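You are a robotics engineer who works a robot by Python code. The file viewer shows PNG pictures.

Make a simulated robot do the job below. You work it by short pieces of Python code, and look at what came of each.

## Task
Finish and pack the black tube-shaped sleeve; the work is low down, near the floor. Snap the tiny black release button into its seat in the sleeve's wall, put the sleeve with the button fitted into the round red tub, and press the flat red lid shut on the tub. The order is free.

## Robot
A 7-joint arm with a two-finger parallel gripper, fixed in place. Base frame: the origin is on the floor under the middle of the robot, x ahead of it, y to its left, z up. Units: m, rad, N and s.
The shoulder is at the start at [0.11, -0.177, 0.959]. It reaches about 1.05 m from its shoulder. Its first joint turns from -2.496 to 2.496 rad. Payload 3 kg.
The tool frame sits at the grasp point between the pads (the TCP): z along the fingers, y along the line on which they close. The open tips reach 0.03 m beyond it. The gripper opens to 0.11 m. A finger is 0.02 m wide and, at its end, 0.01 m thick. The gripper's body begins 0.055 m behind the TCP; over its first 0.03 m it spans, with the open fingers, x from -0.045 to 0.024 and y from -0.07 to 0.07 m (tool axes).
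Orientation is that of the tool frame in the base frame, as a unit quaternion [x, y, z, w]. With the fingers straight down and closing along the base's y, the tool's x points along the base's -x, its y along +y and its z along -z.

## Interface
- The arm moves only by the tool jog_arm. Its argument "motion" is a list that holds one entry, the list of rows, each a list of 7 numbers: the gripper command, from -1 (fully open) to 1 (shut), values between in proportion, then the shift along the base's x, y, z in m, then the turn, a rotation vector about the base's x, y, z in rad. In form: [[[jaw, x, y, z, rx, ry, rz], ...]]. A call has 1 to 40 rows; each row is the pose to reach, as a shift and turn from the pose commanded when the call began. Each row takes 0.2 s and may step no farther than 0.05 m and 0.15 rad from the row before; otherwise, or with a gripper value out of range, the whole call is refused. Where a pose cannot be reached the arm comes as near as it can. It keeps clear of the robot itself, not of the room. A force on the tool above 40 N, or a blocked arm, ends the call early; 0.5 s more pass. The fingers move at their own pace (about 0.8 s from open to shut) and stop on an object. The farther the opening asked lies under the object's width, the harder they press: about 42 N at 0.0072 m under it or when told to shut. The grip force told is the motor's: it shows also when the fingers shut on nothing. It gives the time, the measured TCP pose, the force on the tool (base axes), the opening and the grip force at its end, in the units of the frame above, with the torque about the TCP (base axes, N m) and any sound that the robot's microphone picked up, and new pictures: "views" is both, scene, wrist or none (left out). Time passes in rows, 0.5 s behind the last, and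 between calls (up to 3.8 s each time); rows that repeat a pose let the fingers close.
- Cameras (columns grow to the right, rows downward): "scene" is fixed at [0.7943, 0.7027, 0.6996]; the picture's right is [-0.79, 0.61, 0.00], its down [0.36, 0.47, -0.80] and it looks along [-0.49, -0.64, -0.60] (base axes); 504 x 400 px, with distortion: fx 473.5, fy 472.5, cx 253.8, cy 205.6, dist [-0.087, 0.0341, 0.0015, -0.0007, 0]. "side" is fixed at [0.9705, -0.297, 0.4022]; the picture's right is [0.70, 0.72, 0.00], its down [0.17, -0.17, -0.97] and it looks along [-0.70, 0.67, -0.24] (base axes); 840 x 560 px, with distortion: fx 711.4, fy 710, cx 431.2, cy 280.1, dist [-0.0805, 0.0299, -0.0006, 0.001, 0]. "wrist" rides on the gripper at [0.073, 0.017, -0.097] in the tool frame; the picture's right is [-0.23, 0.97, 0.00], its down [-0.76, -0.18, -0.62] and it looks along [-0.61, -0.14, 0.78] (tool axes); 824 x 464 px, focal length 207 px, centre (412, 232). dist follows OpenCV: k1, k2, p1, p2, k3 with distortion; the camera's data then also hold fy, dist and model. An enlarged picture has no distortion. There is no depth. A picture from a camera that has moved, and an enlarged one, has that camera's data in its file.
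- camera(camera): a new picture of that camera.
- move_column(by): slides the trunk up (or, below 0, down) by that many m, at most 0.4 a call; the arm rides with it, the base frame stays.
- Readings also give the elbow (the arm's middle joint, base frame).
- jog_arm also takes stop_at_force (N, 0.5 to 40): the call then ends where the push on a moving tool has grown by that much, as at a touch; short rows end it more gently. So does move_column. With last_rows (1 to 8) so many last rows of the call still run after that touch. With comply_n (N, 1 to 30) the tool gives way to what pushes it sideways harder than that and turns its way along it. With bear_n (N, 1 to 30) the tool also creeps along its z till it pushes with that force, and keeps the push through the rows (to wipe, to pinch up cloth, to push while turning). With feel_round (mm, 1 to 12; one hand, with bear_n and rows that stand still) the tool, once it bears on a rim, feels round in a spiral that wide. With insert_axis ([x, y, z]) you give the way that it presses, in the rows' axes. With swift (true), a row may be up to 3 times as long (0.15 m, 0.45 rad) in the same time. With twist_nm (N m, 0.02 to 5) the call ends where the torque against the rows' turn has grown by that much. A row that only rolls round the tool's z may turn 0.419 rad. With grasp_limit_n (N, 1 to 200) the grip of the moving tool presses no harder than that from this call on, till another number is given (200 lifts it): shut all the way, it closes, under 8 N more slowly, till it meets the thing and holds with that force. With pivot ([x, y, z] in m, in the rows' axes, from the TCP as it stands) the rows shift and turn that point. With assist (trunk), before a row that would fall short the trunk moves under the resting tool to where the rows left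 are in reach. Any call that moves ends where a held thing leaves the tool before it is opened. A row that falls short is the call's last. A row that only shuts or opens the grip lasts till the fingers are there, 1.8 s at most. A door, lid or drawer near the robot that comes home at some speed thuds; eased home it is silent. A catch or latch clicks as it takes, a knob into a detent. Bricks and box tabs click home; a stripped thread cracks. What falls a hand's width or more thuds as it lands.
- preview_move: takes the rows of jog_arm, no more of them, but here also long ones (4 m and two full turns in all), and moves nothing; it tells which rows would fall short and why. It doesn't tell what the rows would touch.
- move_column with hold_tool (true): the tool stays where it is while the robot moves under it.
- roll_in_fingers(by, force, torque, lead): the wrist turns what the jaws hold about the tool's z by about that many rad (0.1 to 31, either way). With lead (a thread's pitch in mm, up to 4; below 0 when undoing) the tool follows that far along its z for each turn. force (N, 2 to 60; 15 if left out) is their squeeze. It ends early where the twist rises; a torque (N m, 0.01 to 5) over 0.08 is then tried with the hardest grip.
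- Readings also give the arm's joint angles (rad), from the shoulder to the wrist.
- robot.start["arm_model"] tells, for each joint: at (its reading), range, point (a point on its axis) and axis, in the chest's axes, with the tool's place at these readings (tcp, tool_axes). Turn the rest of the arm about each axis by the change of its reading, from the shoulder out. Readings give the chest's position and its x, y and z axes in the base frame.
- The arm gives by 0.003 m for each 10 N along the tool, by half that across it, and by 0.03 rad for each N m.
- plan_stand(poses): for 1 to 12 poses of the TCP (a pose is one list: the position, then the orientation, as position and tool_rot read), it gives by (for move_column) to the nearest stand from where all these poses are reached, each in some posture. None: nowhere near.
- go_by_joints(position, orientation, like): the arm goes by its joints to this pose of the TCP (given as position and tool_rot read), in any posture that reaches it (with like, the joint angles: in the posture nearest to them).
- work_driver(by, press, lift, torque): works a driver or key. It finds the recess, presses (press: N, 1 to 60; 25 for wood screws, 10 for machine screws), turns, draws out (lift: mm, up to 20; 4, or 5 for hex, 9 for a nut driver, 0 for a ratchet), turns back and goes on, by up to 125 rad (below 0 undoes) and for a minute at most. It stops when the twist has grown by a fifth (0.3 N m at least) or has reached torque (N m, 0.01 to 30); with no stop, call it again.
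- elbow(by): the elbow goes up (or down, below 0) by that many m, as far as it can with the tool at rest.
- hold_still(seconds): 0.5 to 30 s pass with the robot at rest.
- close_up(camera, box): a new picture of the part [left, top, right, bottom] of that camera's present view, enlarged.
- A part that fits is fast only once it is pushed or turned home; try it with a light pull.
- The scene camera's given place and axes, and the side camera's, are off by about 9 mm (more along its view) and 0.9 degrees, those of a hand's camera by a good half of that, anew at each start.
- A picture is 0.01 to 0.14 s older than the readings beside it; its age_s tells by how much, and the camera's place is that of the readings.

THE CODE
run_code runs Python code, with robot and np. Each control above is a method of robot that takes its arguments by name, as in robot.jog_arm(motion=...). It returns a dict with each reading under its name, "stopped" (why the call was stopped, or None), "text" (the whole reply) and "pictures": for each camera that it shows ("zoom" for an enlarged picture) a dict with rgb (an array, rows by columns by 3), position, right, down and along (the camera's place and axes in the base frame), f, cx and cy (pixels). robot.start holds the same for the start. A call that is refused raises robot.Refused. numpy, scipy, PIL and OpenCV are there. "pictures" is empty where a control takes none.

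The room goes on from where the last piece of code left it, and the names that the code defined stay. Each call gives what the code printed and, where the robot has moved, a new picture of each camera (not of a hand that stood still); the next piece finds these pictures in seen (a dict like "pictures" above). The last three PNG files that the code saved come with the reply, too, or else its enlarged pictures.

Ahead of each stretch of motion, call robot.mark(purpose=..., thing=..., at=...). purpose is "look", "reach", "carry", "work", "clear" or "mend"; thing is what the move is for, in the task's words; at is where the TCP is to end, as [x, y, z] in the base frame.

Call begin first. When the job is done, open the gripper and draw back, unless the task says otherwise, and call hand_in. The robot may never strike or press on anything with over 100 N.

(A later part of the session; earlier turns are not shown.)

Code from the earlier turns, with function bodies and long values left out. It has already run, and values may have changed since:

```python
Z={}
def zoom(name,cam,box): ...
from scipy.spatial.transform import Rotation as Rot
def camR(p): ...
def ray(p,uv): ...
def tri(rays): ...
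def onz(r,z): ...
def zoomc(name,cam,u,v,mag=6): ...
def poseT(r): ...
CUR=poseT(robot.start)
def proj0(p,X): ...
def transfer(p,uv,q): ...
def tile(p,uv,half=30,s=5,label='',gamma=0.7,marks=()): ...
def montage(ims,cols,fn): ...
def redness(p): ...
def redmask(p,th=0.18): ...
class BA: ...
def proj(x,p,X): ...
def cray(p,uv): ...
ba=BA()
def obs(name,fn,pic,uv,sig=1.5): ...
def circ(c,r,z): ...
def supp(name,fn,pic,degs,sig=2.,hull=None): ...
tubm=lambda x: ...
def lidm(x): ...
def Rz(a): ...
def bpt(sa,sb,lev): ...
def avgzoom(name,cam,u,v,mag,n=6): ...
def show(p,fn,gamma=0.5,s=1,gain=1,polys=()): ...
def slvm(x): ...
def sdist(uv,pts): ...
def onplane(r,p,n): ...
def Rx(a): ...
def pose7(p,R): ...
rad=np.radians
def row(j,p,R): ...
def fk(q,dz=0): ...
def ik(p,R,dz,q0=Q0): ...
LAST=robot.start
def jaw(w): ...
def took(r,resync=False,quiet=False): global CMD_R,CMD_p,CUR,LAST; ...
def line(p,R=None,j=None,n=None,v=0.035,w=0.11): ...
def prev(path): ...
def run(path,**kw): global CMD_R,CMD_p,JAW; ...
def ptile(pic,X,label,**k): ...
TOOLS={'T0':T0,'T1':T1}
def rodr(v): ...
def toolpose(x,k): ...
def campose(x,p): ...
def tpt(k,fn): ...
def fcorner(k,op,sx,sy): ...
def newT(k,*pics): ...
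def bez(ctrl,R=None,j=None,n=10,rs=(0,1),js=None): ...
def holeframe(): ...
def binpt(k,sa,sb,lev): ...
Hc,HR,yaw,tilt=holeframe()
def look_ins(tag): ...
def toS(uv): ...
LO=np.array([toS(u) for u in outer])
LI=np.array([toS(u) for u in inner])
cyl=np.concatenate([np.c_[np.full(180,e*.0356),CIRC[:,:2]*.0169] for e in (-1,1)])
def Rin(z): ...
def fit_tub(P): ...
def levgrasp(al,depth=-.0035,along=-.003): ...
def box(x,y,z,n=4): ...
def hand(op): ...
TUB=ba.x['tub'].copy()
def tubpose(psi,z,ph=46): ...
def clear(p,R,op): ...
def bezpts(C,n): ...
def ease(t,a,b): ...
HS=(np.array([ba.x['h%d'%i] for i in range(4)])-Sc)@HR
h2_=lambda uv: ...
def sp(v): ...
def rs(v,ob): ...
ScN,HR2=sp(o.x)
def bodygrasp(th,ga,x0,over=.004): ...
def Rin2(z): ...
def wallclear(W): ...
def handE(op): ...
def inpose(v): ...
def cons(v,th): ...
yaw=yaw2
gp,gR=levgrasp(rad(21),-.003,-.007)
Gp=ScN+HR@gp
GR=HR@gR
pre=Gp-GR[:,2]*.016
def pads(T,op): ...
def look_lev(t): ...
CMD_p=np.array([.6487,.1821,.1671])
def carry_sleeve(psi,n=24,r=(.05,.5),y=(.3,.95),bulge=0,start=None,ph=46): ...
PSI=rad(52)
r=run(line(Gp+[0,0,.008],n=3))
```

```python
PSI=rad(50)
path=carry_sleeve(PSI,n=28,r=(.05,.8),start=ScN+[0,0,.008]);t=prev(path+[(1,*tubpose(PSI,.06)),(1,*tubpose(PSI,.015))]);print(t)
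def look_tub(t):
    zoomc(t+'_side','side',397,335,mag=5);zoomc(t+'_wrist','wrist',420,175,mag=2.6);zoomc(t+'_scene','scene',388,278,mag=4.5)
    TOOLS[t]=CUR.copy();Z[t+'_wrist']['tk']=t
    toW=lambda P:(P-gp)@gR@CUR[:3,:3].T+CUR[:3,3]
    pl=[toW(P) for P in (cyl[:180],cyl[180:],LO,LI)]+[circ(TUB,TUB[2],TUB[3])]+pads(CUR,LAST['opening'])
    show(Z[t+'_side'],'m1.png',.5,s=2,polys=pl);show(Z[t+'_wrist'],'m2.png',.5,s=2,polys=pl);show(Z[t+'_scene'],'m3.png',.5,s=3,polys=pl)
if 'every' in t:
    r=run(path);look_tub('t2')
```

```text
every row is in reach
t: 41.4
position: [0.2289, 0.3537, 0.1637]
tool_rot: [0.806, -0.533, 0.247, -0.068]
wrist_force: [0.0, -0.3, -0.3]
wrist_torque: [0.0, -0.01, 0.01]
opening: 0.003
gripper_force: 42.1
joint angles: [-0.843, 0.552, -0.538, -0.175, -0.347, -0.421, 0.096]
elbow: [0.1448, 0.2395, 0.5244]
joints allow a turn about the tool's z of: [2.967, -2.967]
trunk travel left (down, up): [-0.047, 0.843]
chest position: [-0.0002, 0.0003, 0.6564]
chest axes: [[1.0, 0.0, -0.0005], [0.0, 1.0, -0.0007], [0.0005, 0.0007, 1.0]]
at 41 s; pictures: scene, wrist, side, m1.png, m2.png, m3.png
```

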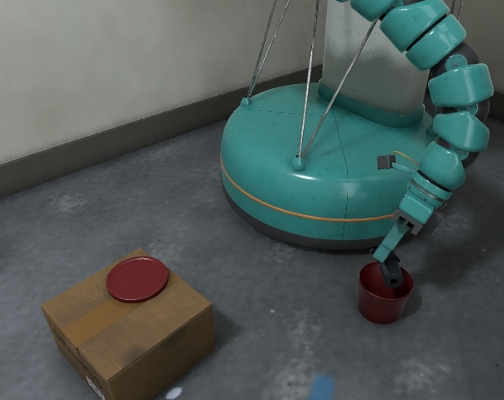

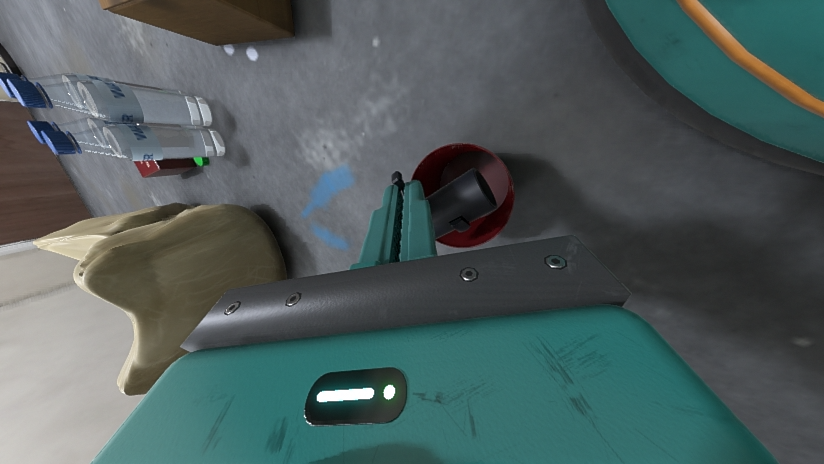

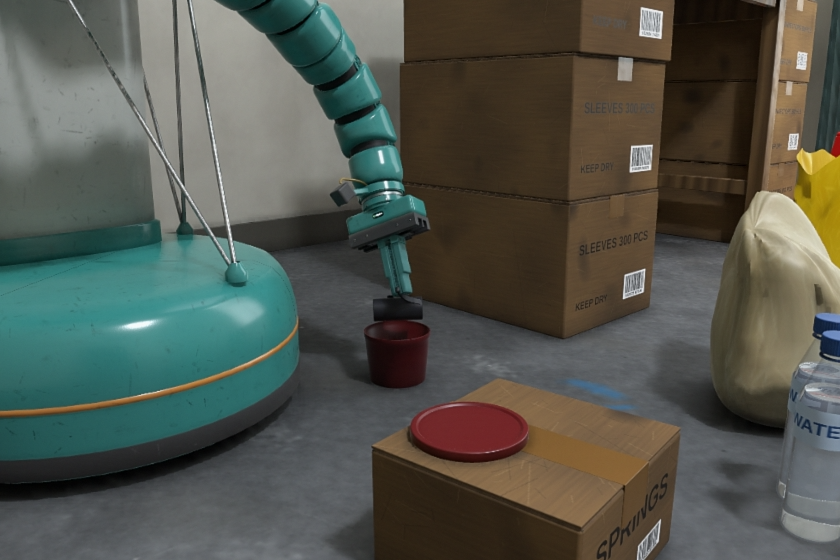

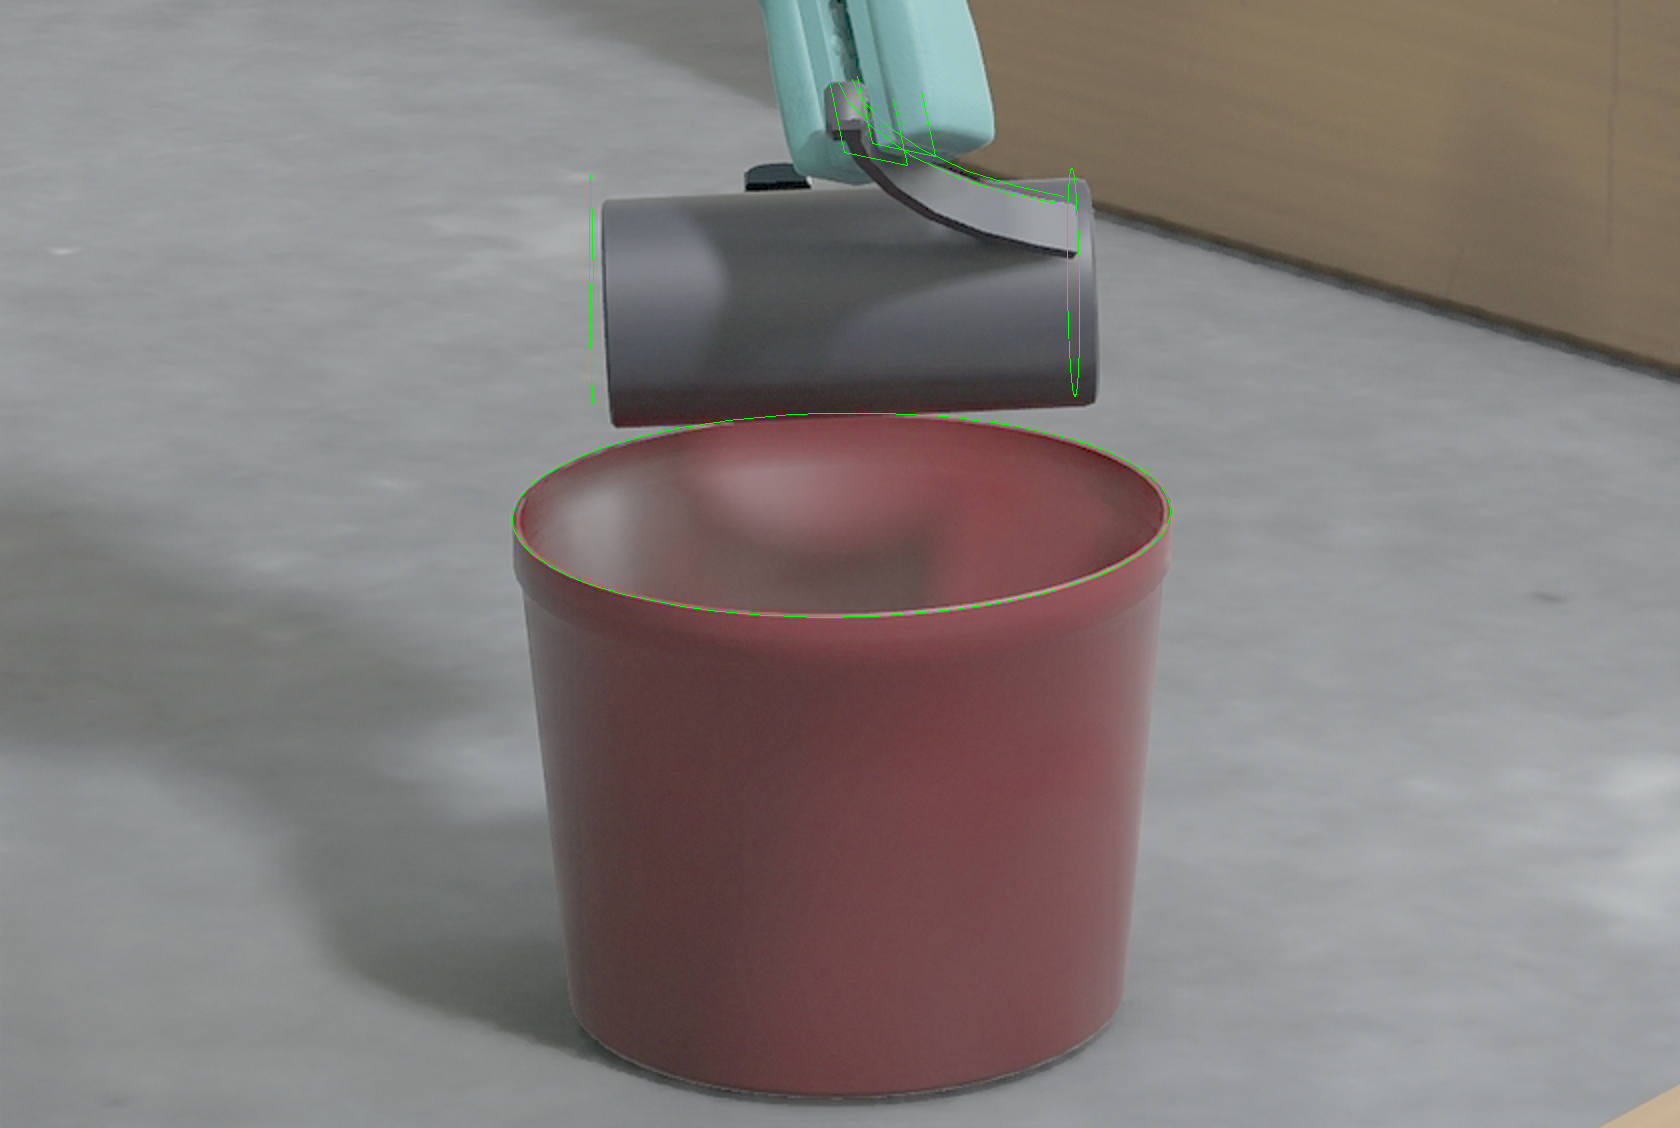

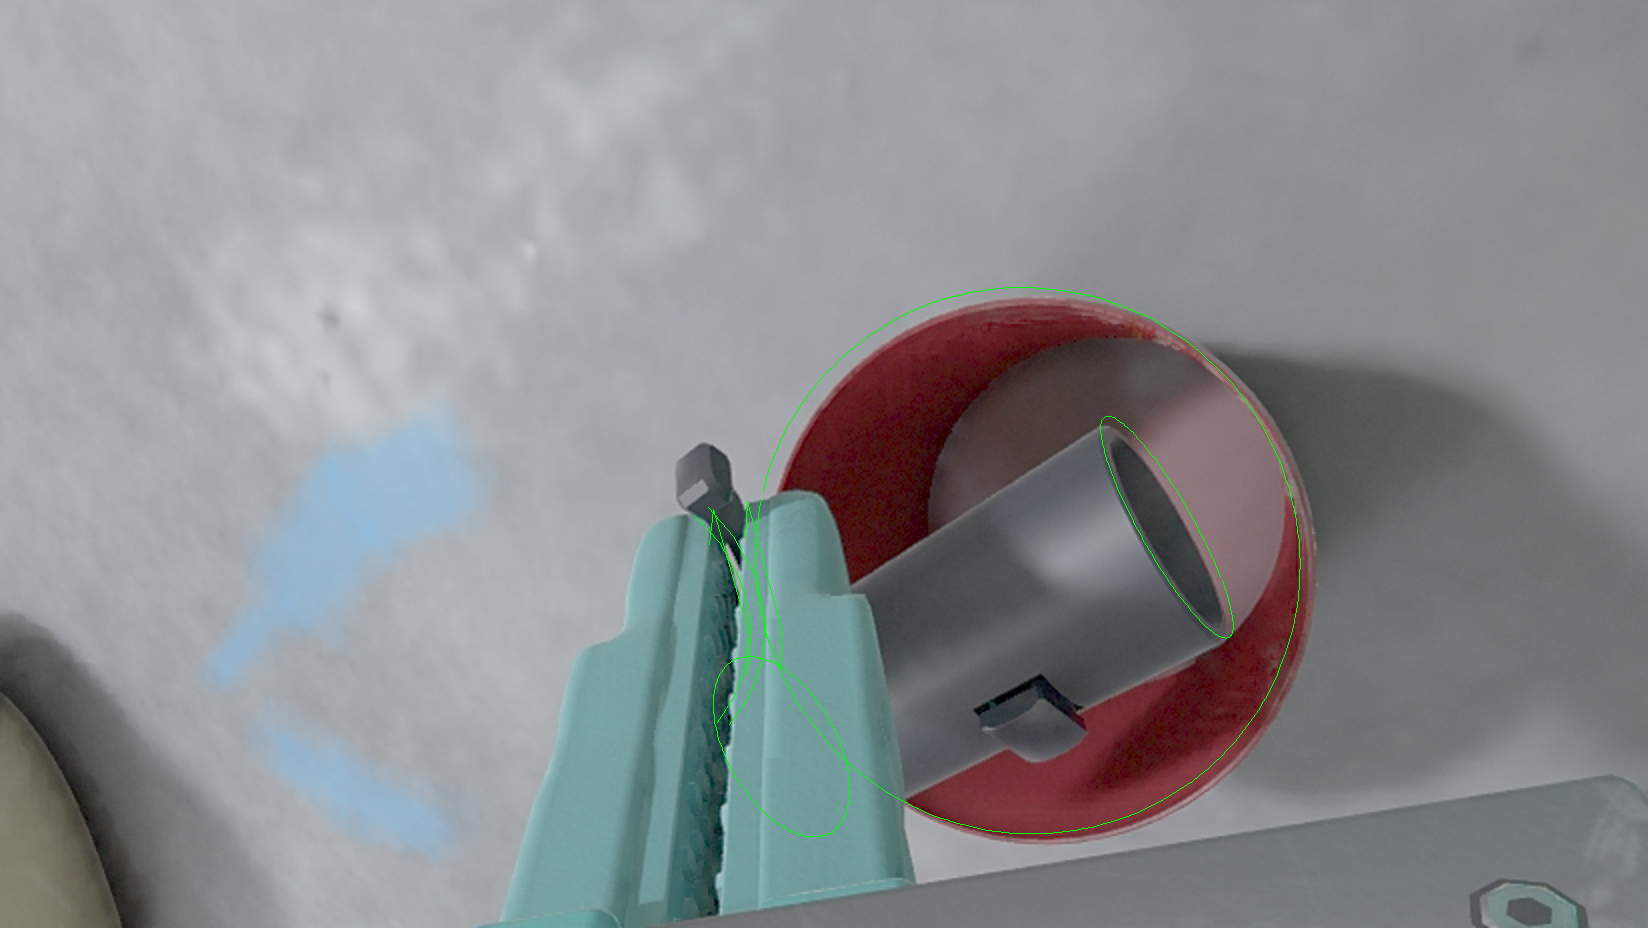

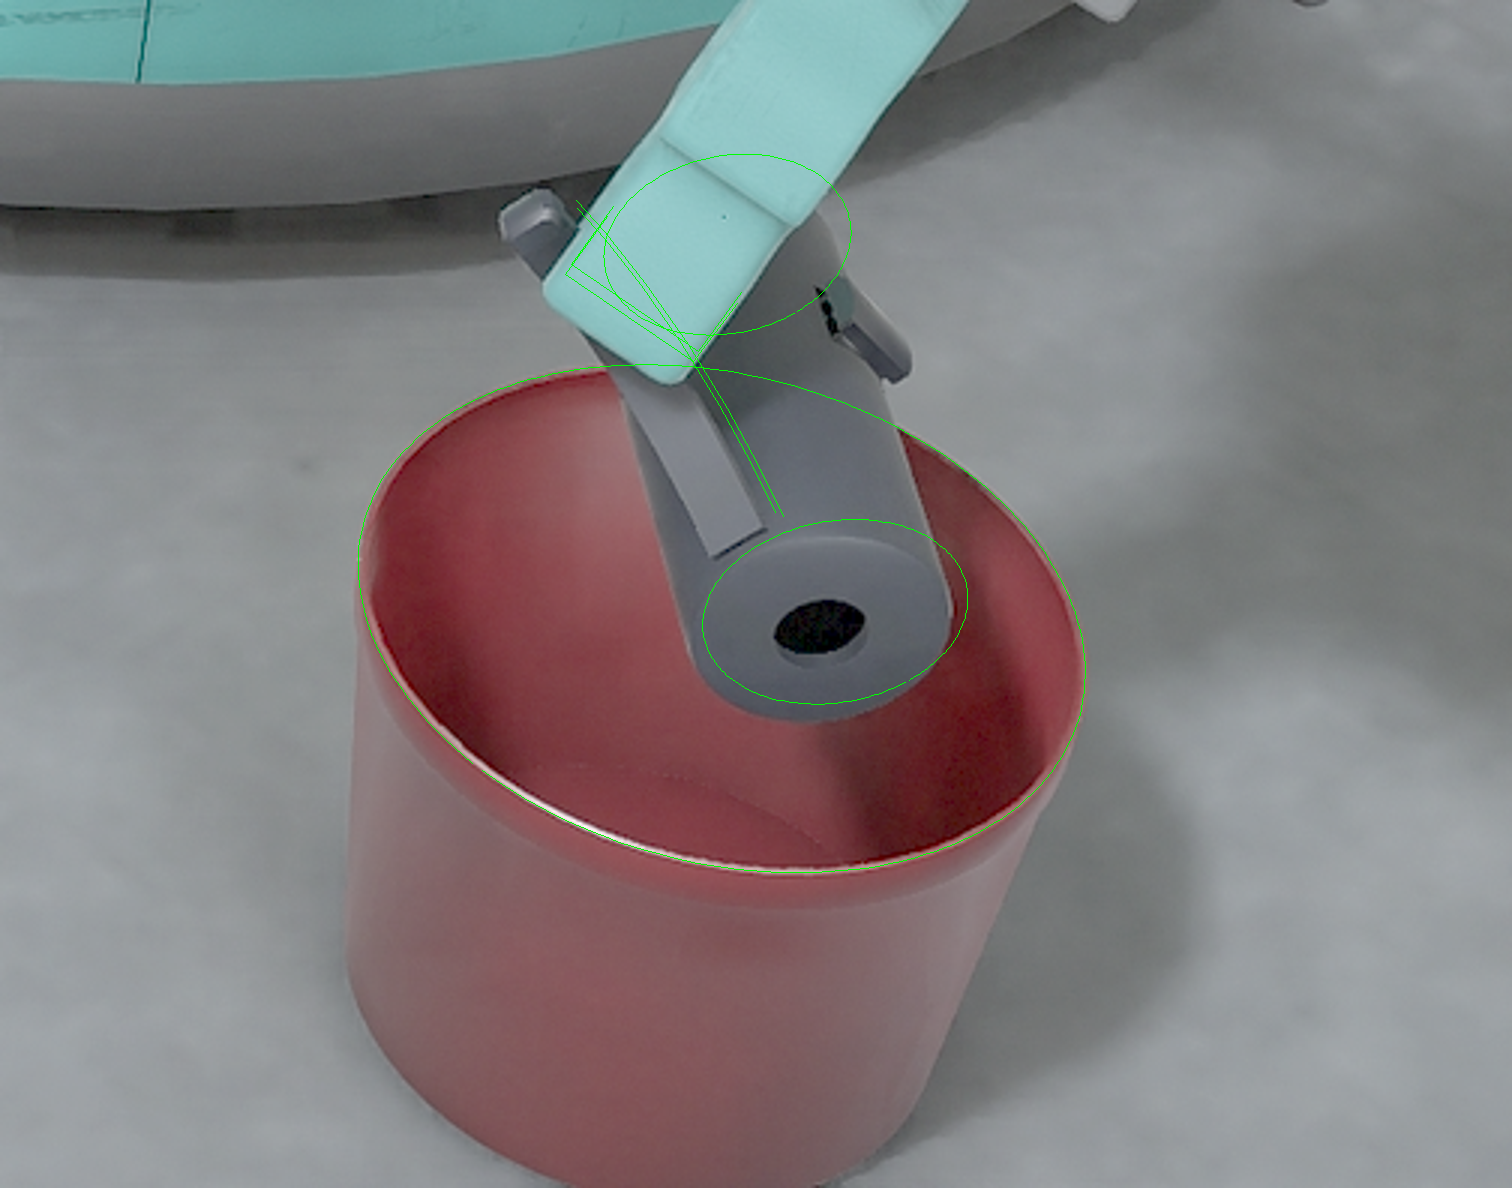

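```python
ba.var('t2',np.zeros(6),[.002]*3+[.001]*3)
RS0=CUR[:3,:3]@gR.T;c0=CUR[:3,3]-RS0@gp
ba.var('s3',np.r_[0,0,0,c0])
s3=lambda x,P:np.atleast_2d(P)@(rodr(x['s3'][:3])@RS0).T+x['s3'][3:]
sc=lambda L,s:(np.array(L,float)+.5)/s-.5
cylv=cyl*[1,.985,.985]
sil3={'t2_side':sc([(601,215),(605,310),(610,415),(625,427),(1080,404),(1099,380),(1096,280),(1090,195),(1070,179),(620,199),(720,194),(980,409)],2),
 't2_scene':sc([(620,400),(655,530),(690,650),(720,700),(800,722),(880,705),(935,662),(953,610),(925,515),(897,425),(835,245),(820,213)],3),
 't2_wrist':sc([(860,583),(980,506),(1095,431),(1112,425),(1160,472),(1205,552),(1228,610),(1226,640),(1130,688),(920,791)],2)}
for n,P in sil3.items(): ba.res.append(('s3@'+n,lambda x,n=n,P=P:sdist(proj(x,Z[n],s3(x,cylv)),P)/1.5))
for n,P,uv in [('t2_wrist',HS[0],sc((1044,674),2)),('t2_wrist',HS[3],sc((972,711),2)),('t2_scene',LI[-1],sc((763,525),3)),('t2_scene',LI[-1]*[1,1,-1],sc((712,555),3)),('t2_side',LI[-1]*[1,1,-1],sc((1077,251),2)),('t2_scene',[.0356,0,0],sc((820,634),3))]:
    obs('s3p',lambda x,P=P:s3(x,P)[0],n,uv,1.5)
rimw=sc([(780,485),(820,405),(900,333),(1040,296),(1150,316),(1240,381),(1300,480),(1315,570),(1285,700),(1200,797),(1040,844),(930,818)],2)
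ba.res.append(('rim@t2',lambda x:sdist(proj(x,Z['t2_wrist'],circ(x['tub'],x['tub'][2],x['tub'][3])),rimw)/1.2))
ba.solve(verbose=False)
print([(n,np.round(r(ba.x),1)) for n,r in ba.res[-10:]])
for n in ('tub','s3','t2','lid','zbox'): print(n,ba.x[n],ba.sd[n])
TUB=ba.x['tub'].copy();RSn=rodr(ba.x['s3'][:3])@RS0;cn=ba.x['s3'][3:].copy()
print(Rot.from_matrix(RSn).as_euler('ZYX',degrees=True))
R,t=toolpose(ba.x,'t2');gR2=RSn.T@R;gp2=RSn.T@(t-cn);print(gp,gp2,t,CMD_p)
```

```text
[('s3@t2_side', array([ 0.6, -0. ,  0.3,  0.9, -0.2,  1. ,  0.8,  0.7,  0.3, -0.2,  0.1,  0.1])), ('s3@t2_scene', array([ 0.6,  0.7,  0.2,  0.6, -0. , -0.2, -0.3,  0.3,  0.5,  0.8, -0. ,  0.5])), ('s3@t2_wrist', array([ 0.1,  0.2,  0.5, -0.2,  1. ,  0.6,  0.5,  0.3,  0.5,  0.5])), ('s3p@t2_wrist', array([ 0.1, -0.3])), ('s3p@t2_wrist', array([ 0.9, -0.4])), ('s3p@t2_scene', array([0.2, 0.3])), ('s3p@t2_scene', array([-0.1,  0.3])), ('s3p@t2_side', array([ 0.7, -0. ])), ('s3p@t2_scene', array([ 0.2, -0.9])), ('rim@t2', array([-0.5, -0.3, -0.2, -0.3,  1.2,  0.3, -0.4, -1. , -0.5,  0.2,  0.3,  0.1]))]
tub [0.2207 0.3578 0.0488 0.0769 0.0411] [0.001  0.0008 0.0002 0.0007 0.0007]
s3 [ 0.0092 -0.0361 -0.0061  0.2207  0.3596  0.1089] [0.0118 0.0116 0.006  0.001  0.0008 0.0007]
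t2 [-0.     -0.0006 -0.      0.0017 -0.0003 -0.0005] [0.0019 0.002  0.002  0.001  0.0008 0.0007]
lid [0.5894 0.12   0.0518 0.0094] [0.0005 0.0004 0.0002 0.0004]
zbox [0.1195] [0.0006]
[ 49.7499  -1.5364 -47.2814]
[ 0.0022 -0.0459  0.0286] [ 0.0031 -0.0478  0.0283] [0.2306 0.3534 0.1632] [0.2318 0.3522 0.1629]
at 41 s; pictures: none, as the robot has not moved
```

```python
gp,gR=gp2,gR2;CMD_p=t.copy();CMD_R=R.copy()
p,R=tubpose(PSI,.04,47)
path=bez([p+[0,0,.05],p],R,n=8);print(prev(path+[(1,*tubpose(PSI,.016,47))]))
r=run(path);look_tub('t3');print(p)
```

```text
every row is in reach
t: 43.4
position: [0.2319, 0.3527, 0.0947]
tool_rot: [0.81, -0.53, 0.245, -0.06]
wrist_force: [0.3, 0.1, -0.5]
wrist_torque: [0.0, 0.02, 0.02]
opening: 0.0031
gripper_force: 42.1
joint angles: [-0.944, 0.468, -0.414, -0.136, -0.585, -0.421, 0.084]
elbow: [0.1504, 0.2419, 0.4549]
joints allow a turn about the tool's z of: [1.745, -2.967]
trunk travel left (down, up): [-0.047, 0.843]
chest position: [-0.0003, 0.0003, 0.6564]
chest axes: [[1.0, 0.0, -0.0005], [0.0, 1.0, -0.0007], [0.0005, 0.0007, 1.0]]
[0.2319 0.3525 0.0942]
at 43 s; pictures: scene, wrist, side, m1.png, m2.png, m3.png
```

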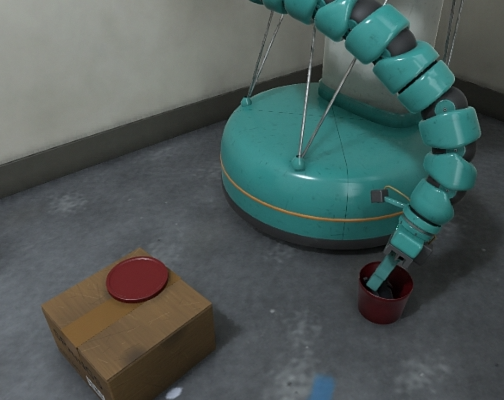

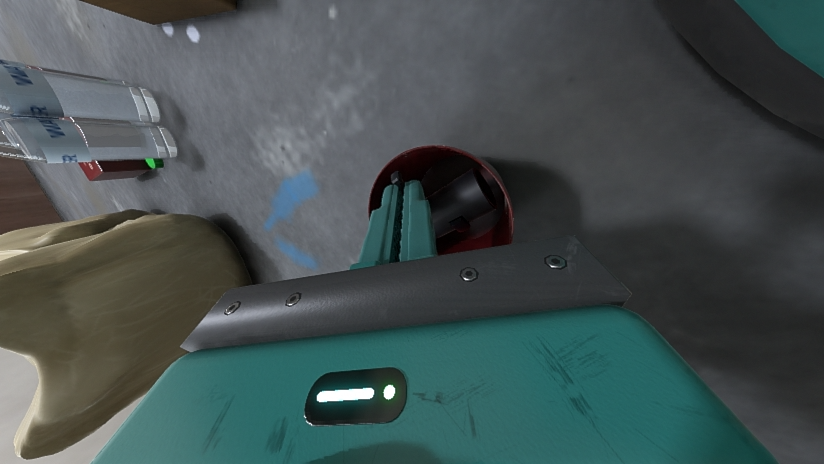

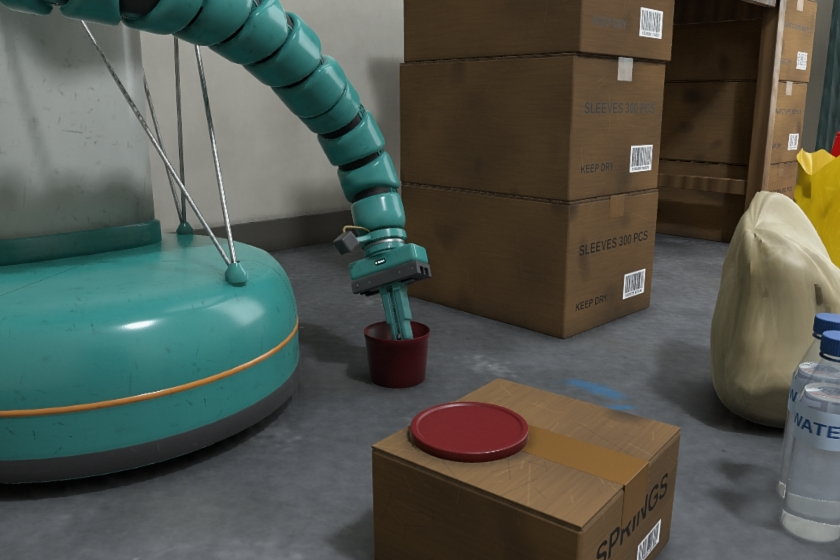

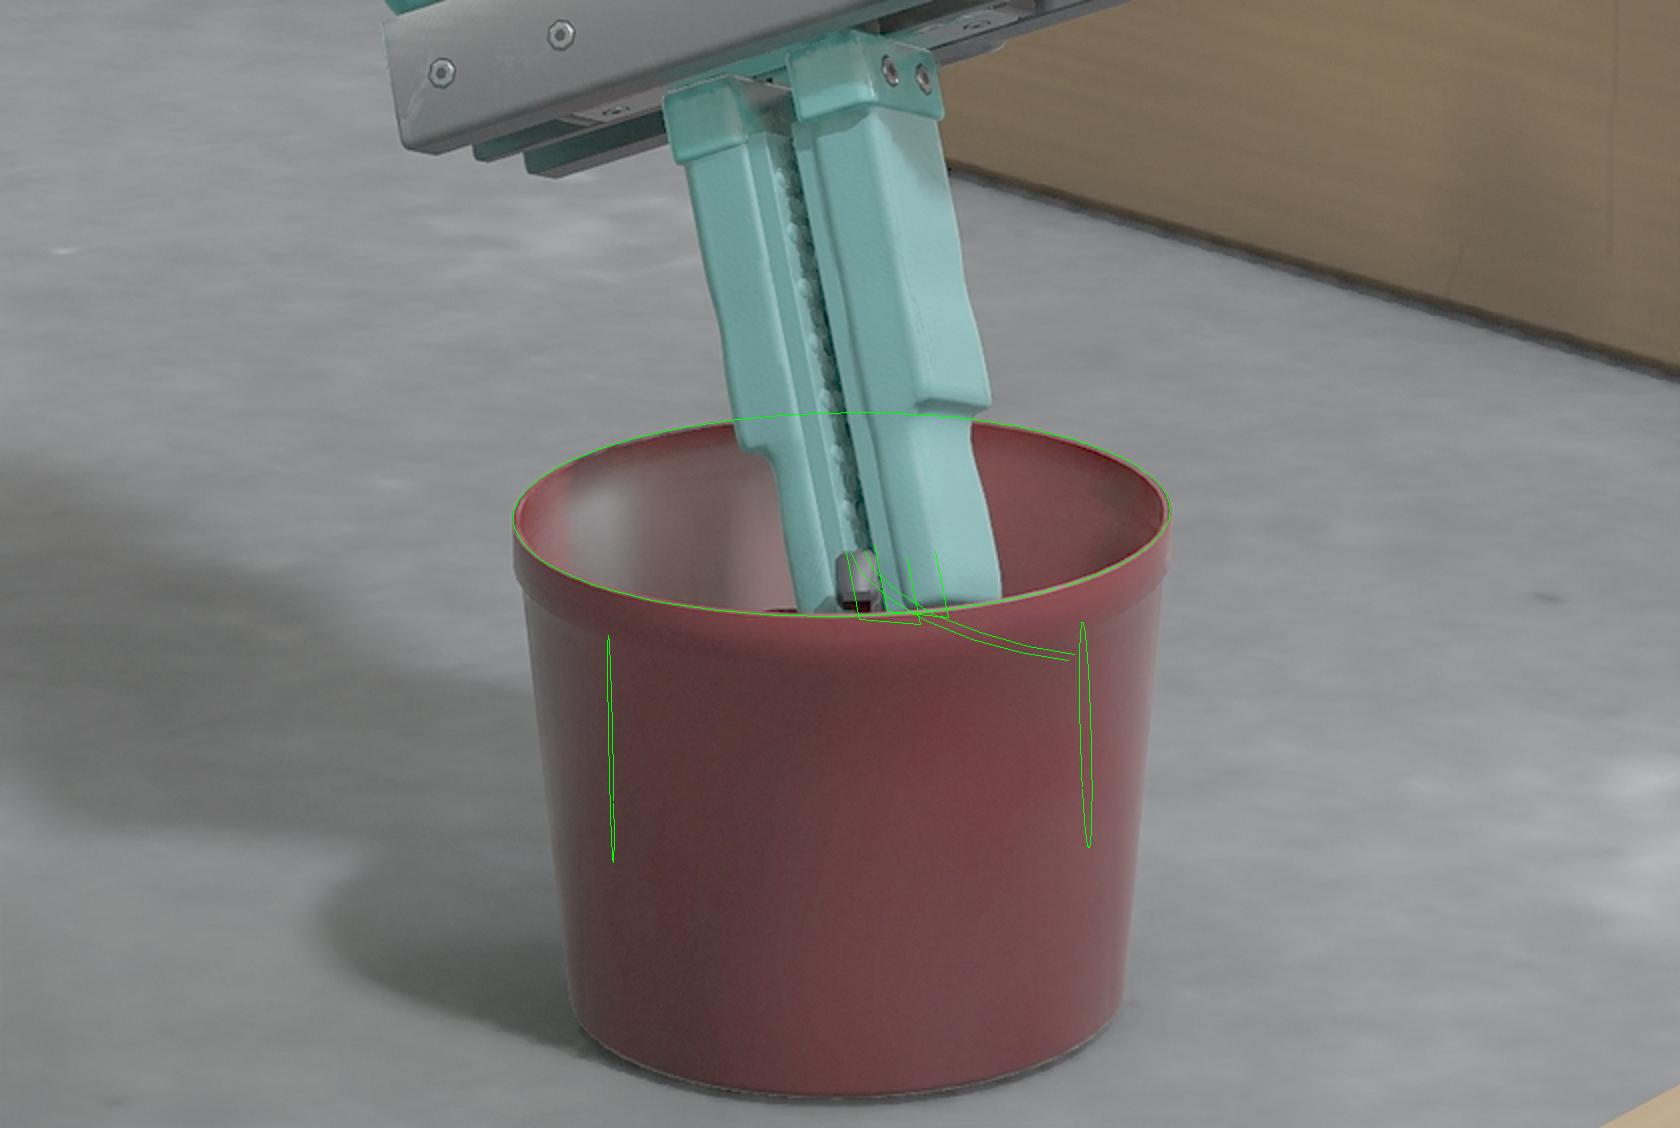

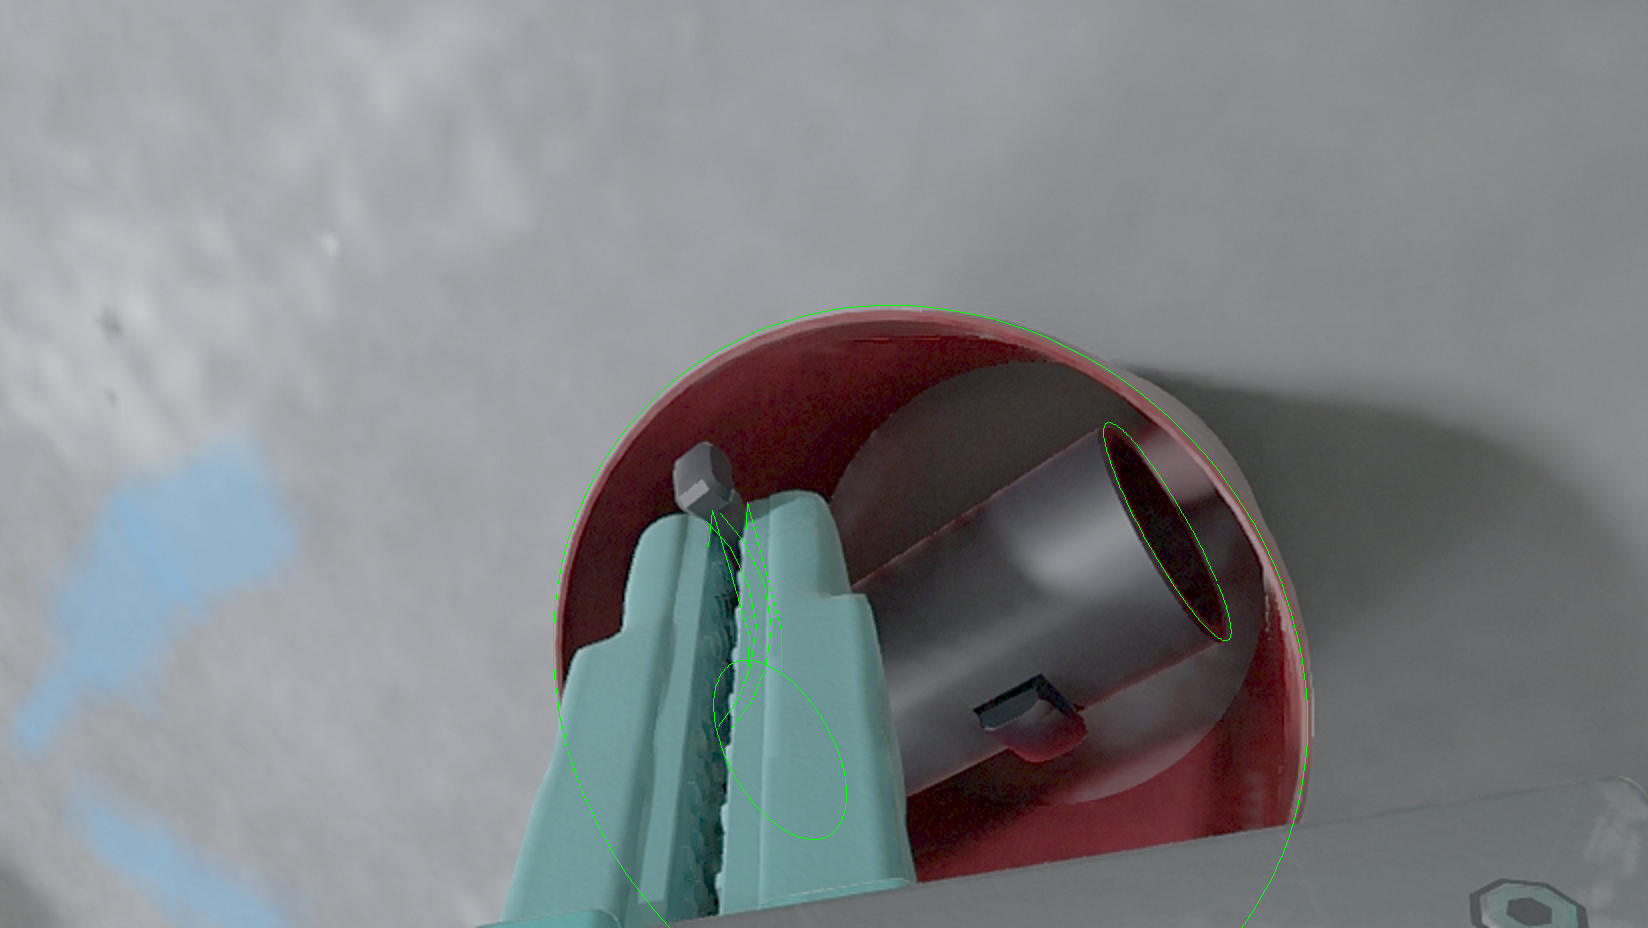

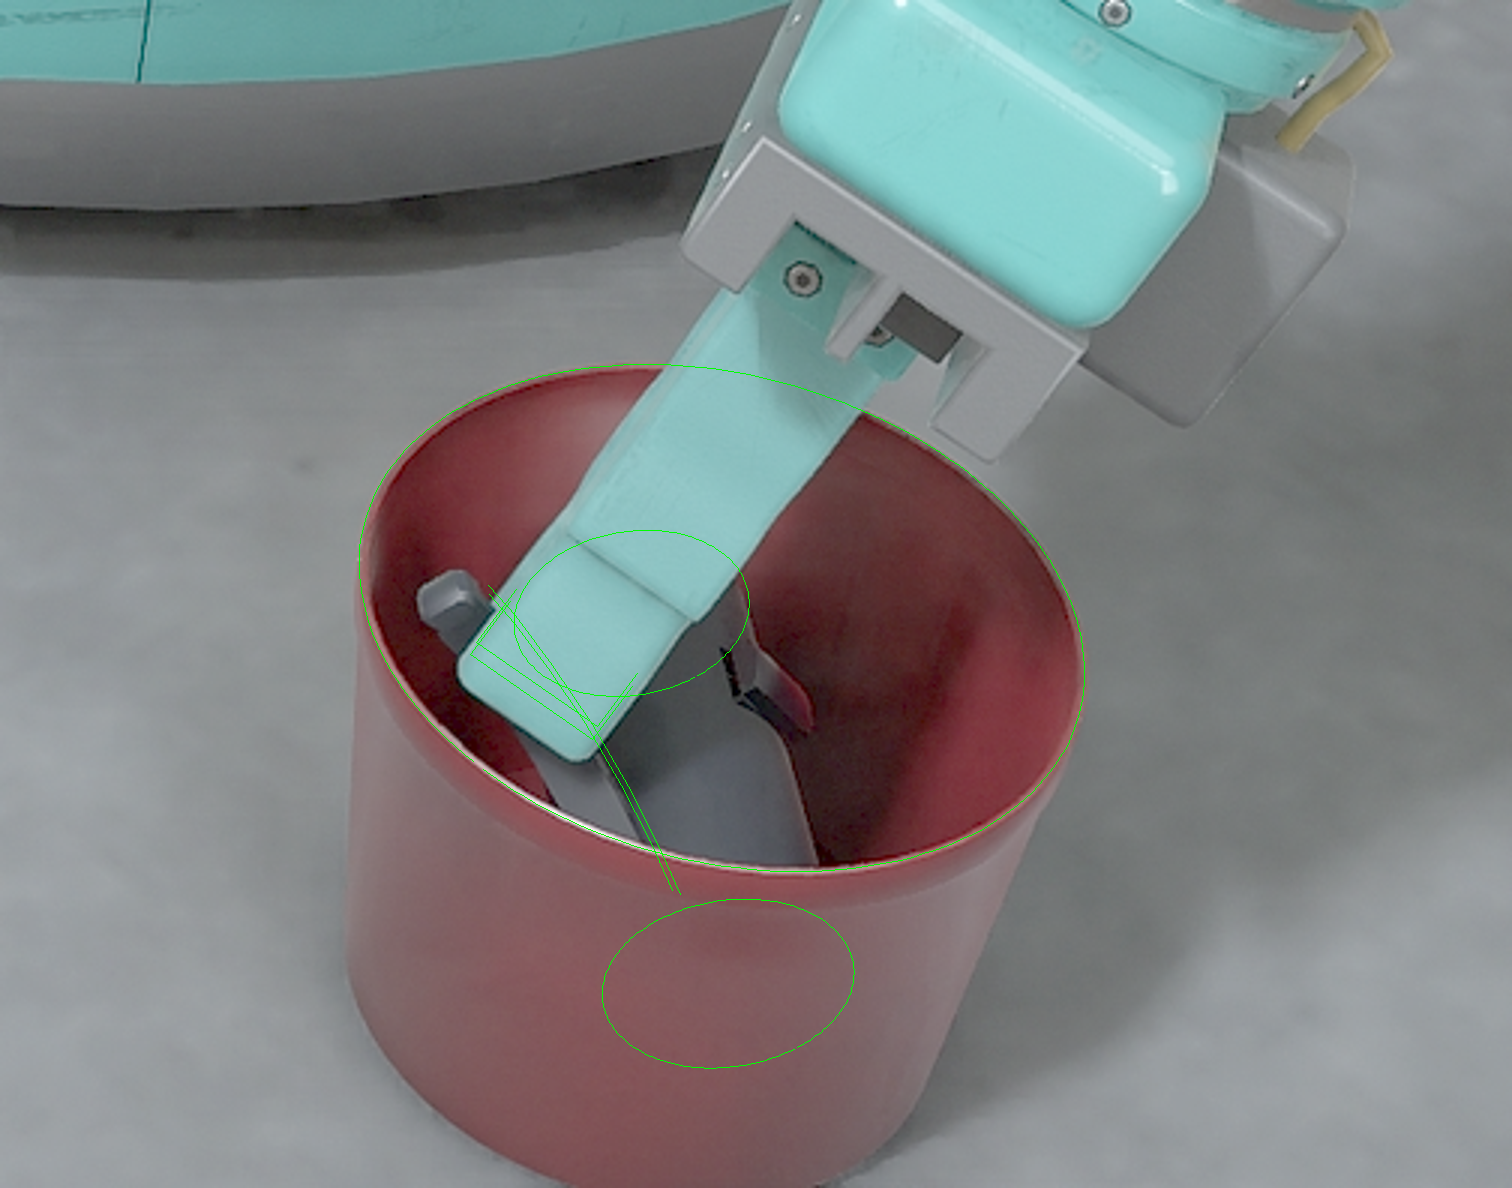

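```python
p0=CMD_p.copy()
r=run([(1,p0-[0,.0003,d/1000],CMD_R) for d in (4,8.5,13,16.5,19,21,22.5,23.5)],stop_at_force=2.5);look_tub('t4')
print('axis height',((0-gp)@gR@CUR[:3,:3].T+CUR[:3,3]))
```

```text
t: 45.2
position: [0.2321, 0.3533, 0.0752]
tool_rot: [0.81, -0.531, 0.243, -0.058]
wrist_force: [0.9, 0.1, -0.4]
wrist_torque: [0.02, -0.01, 0.04]
opening: 0.0031
gripper_force: 41.7
joint angles: [-0.976, 0.442, -0.379, -0.115, -0.634, -0.424, 0.059]
elbow: [0.151, 0.2428, 0.4364]
joints allow a turn about the tool's z of: [1.047, -2.967]
trunk travel left (down, up): [-0.048, 0.842]
chest position: [-0.0003, 0.0003, 0.6564]
chest axes: [[1.0, 0.0, -0.0005], [0.0, 1.0, -0.0007], [0.0005, 0.0007, 1.0]]
stopped in row 7: the force on the tool changed by as much as was asked; the commanded pose now lies on the row's line, as far along as the tool got
axis height [0.2211 0.3588 0.021 ]
at 45 s; pictures: scene, wrist, side, m1.png, m2.png, m3.png
```

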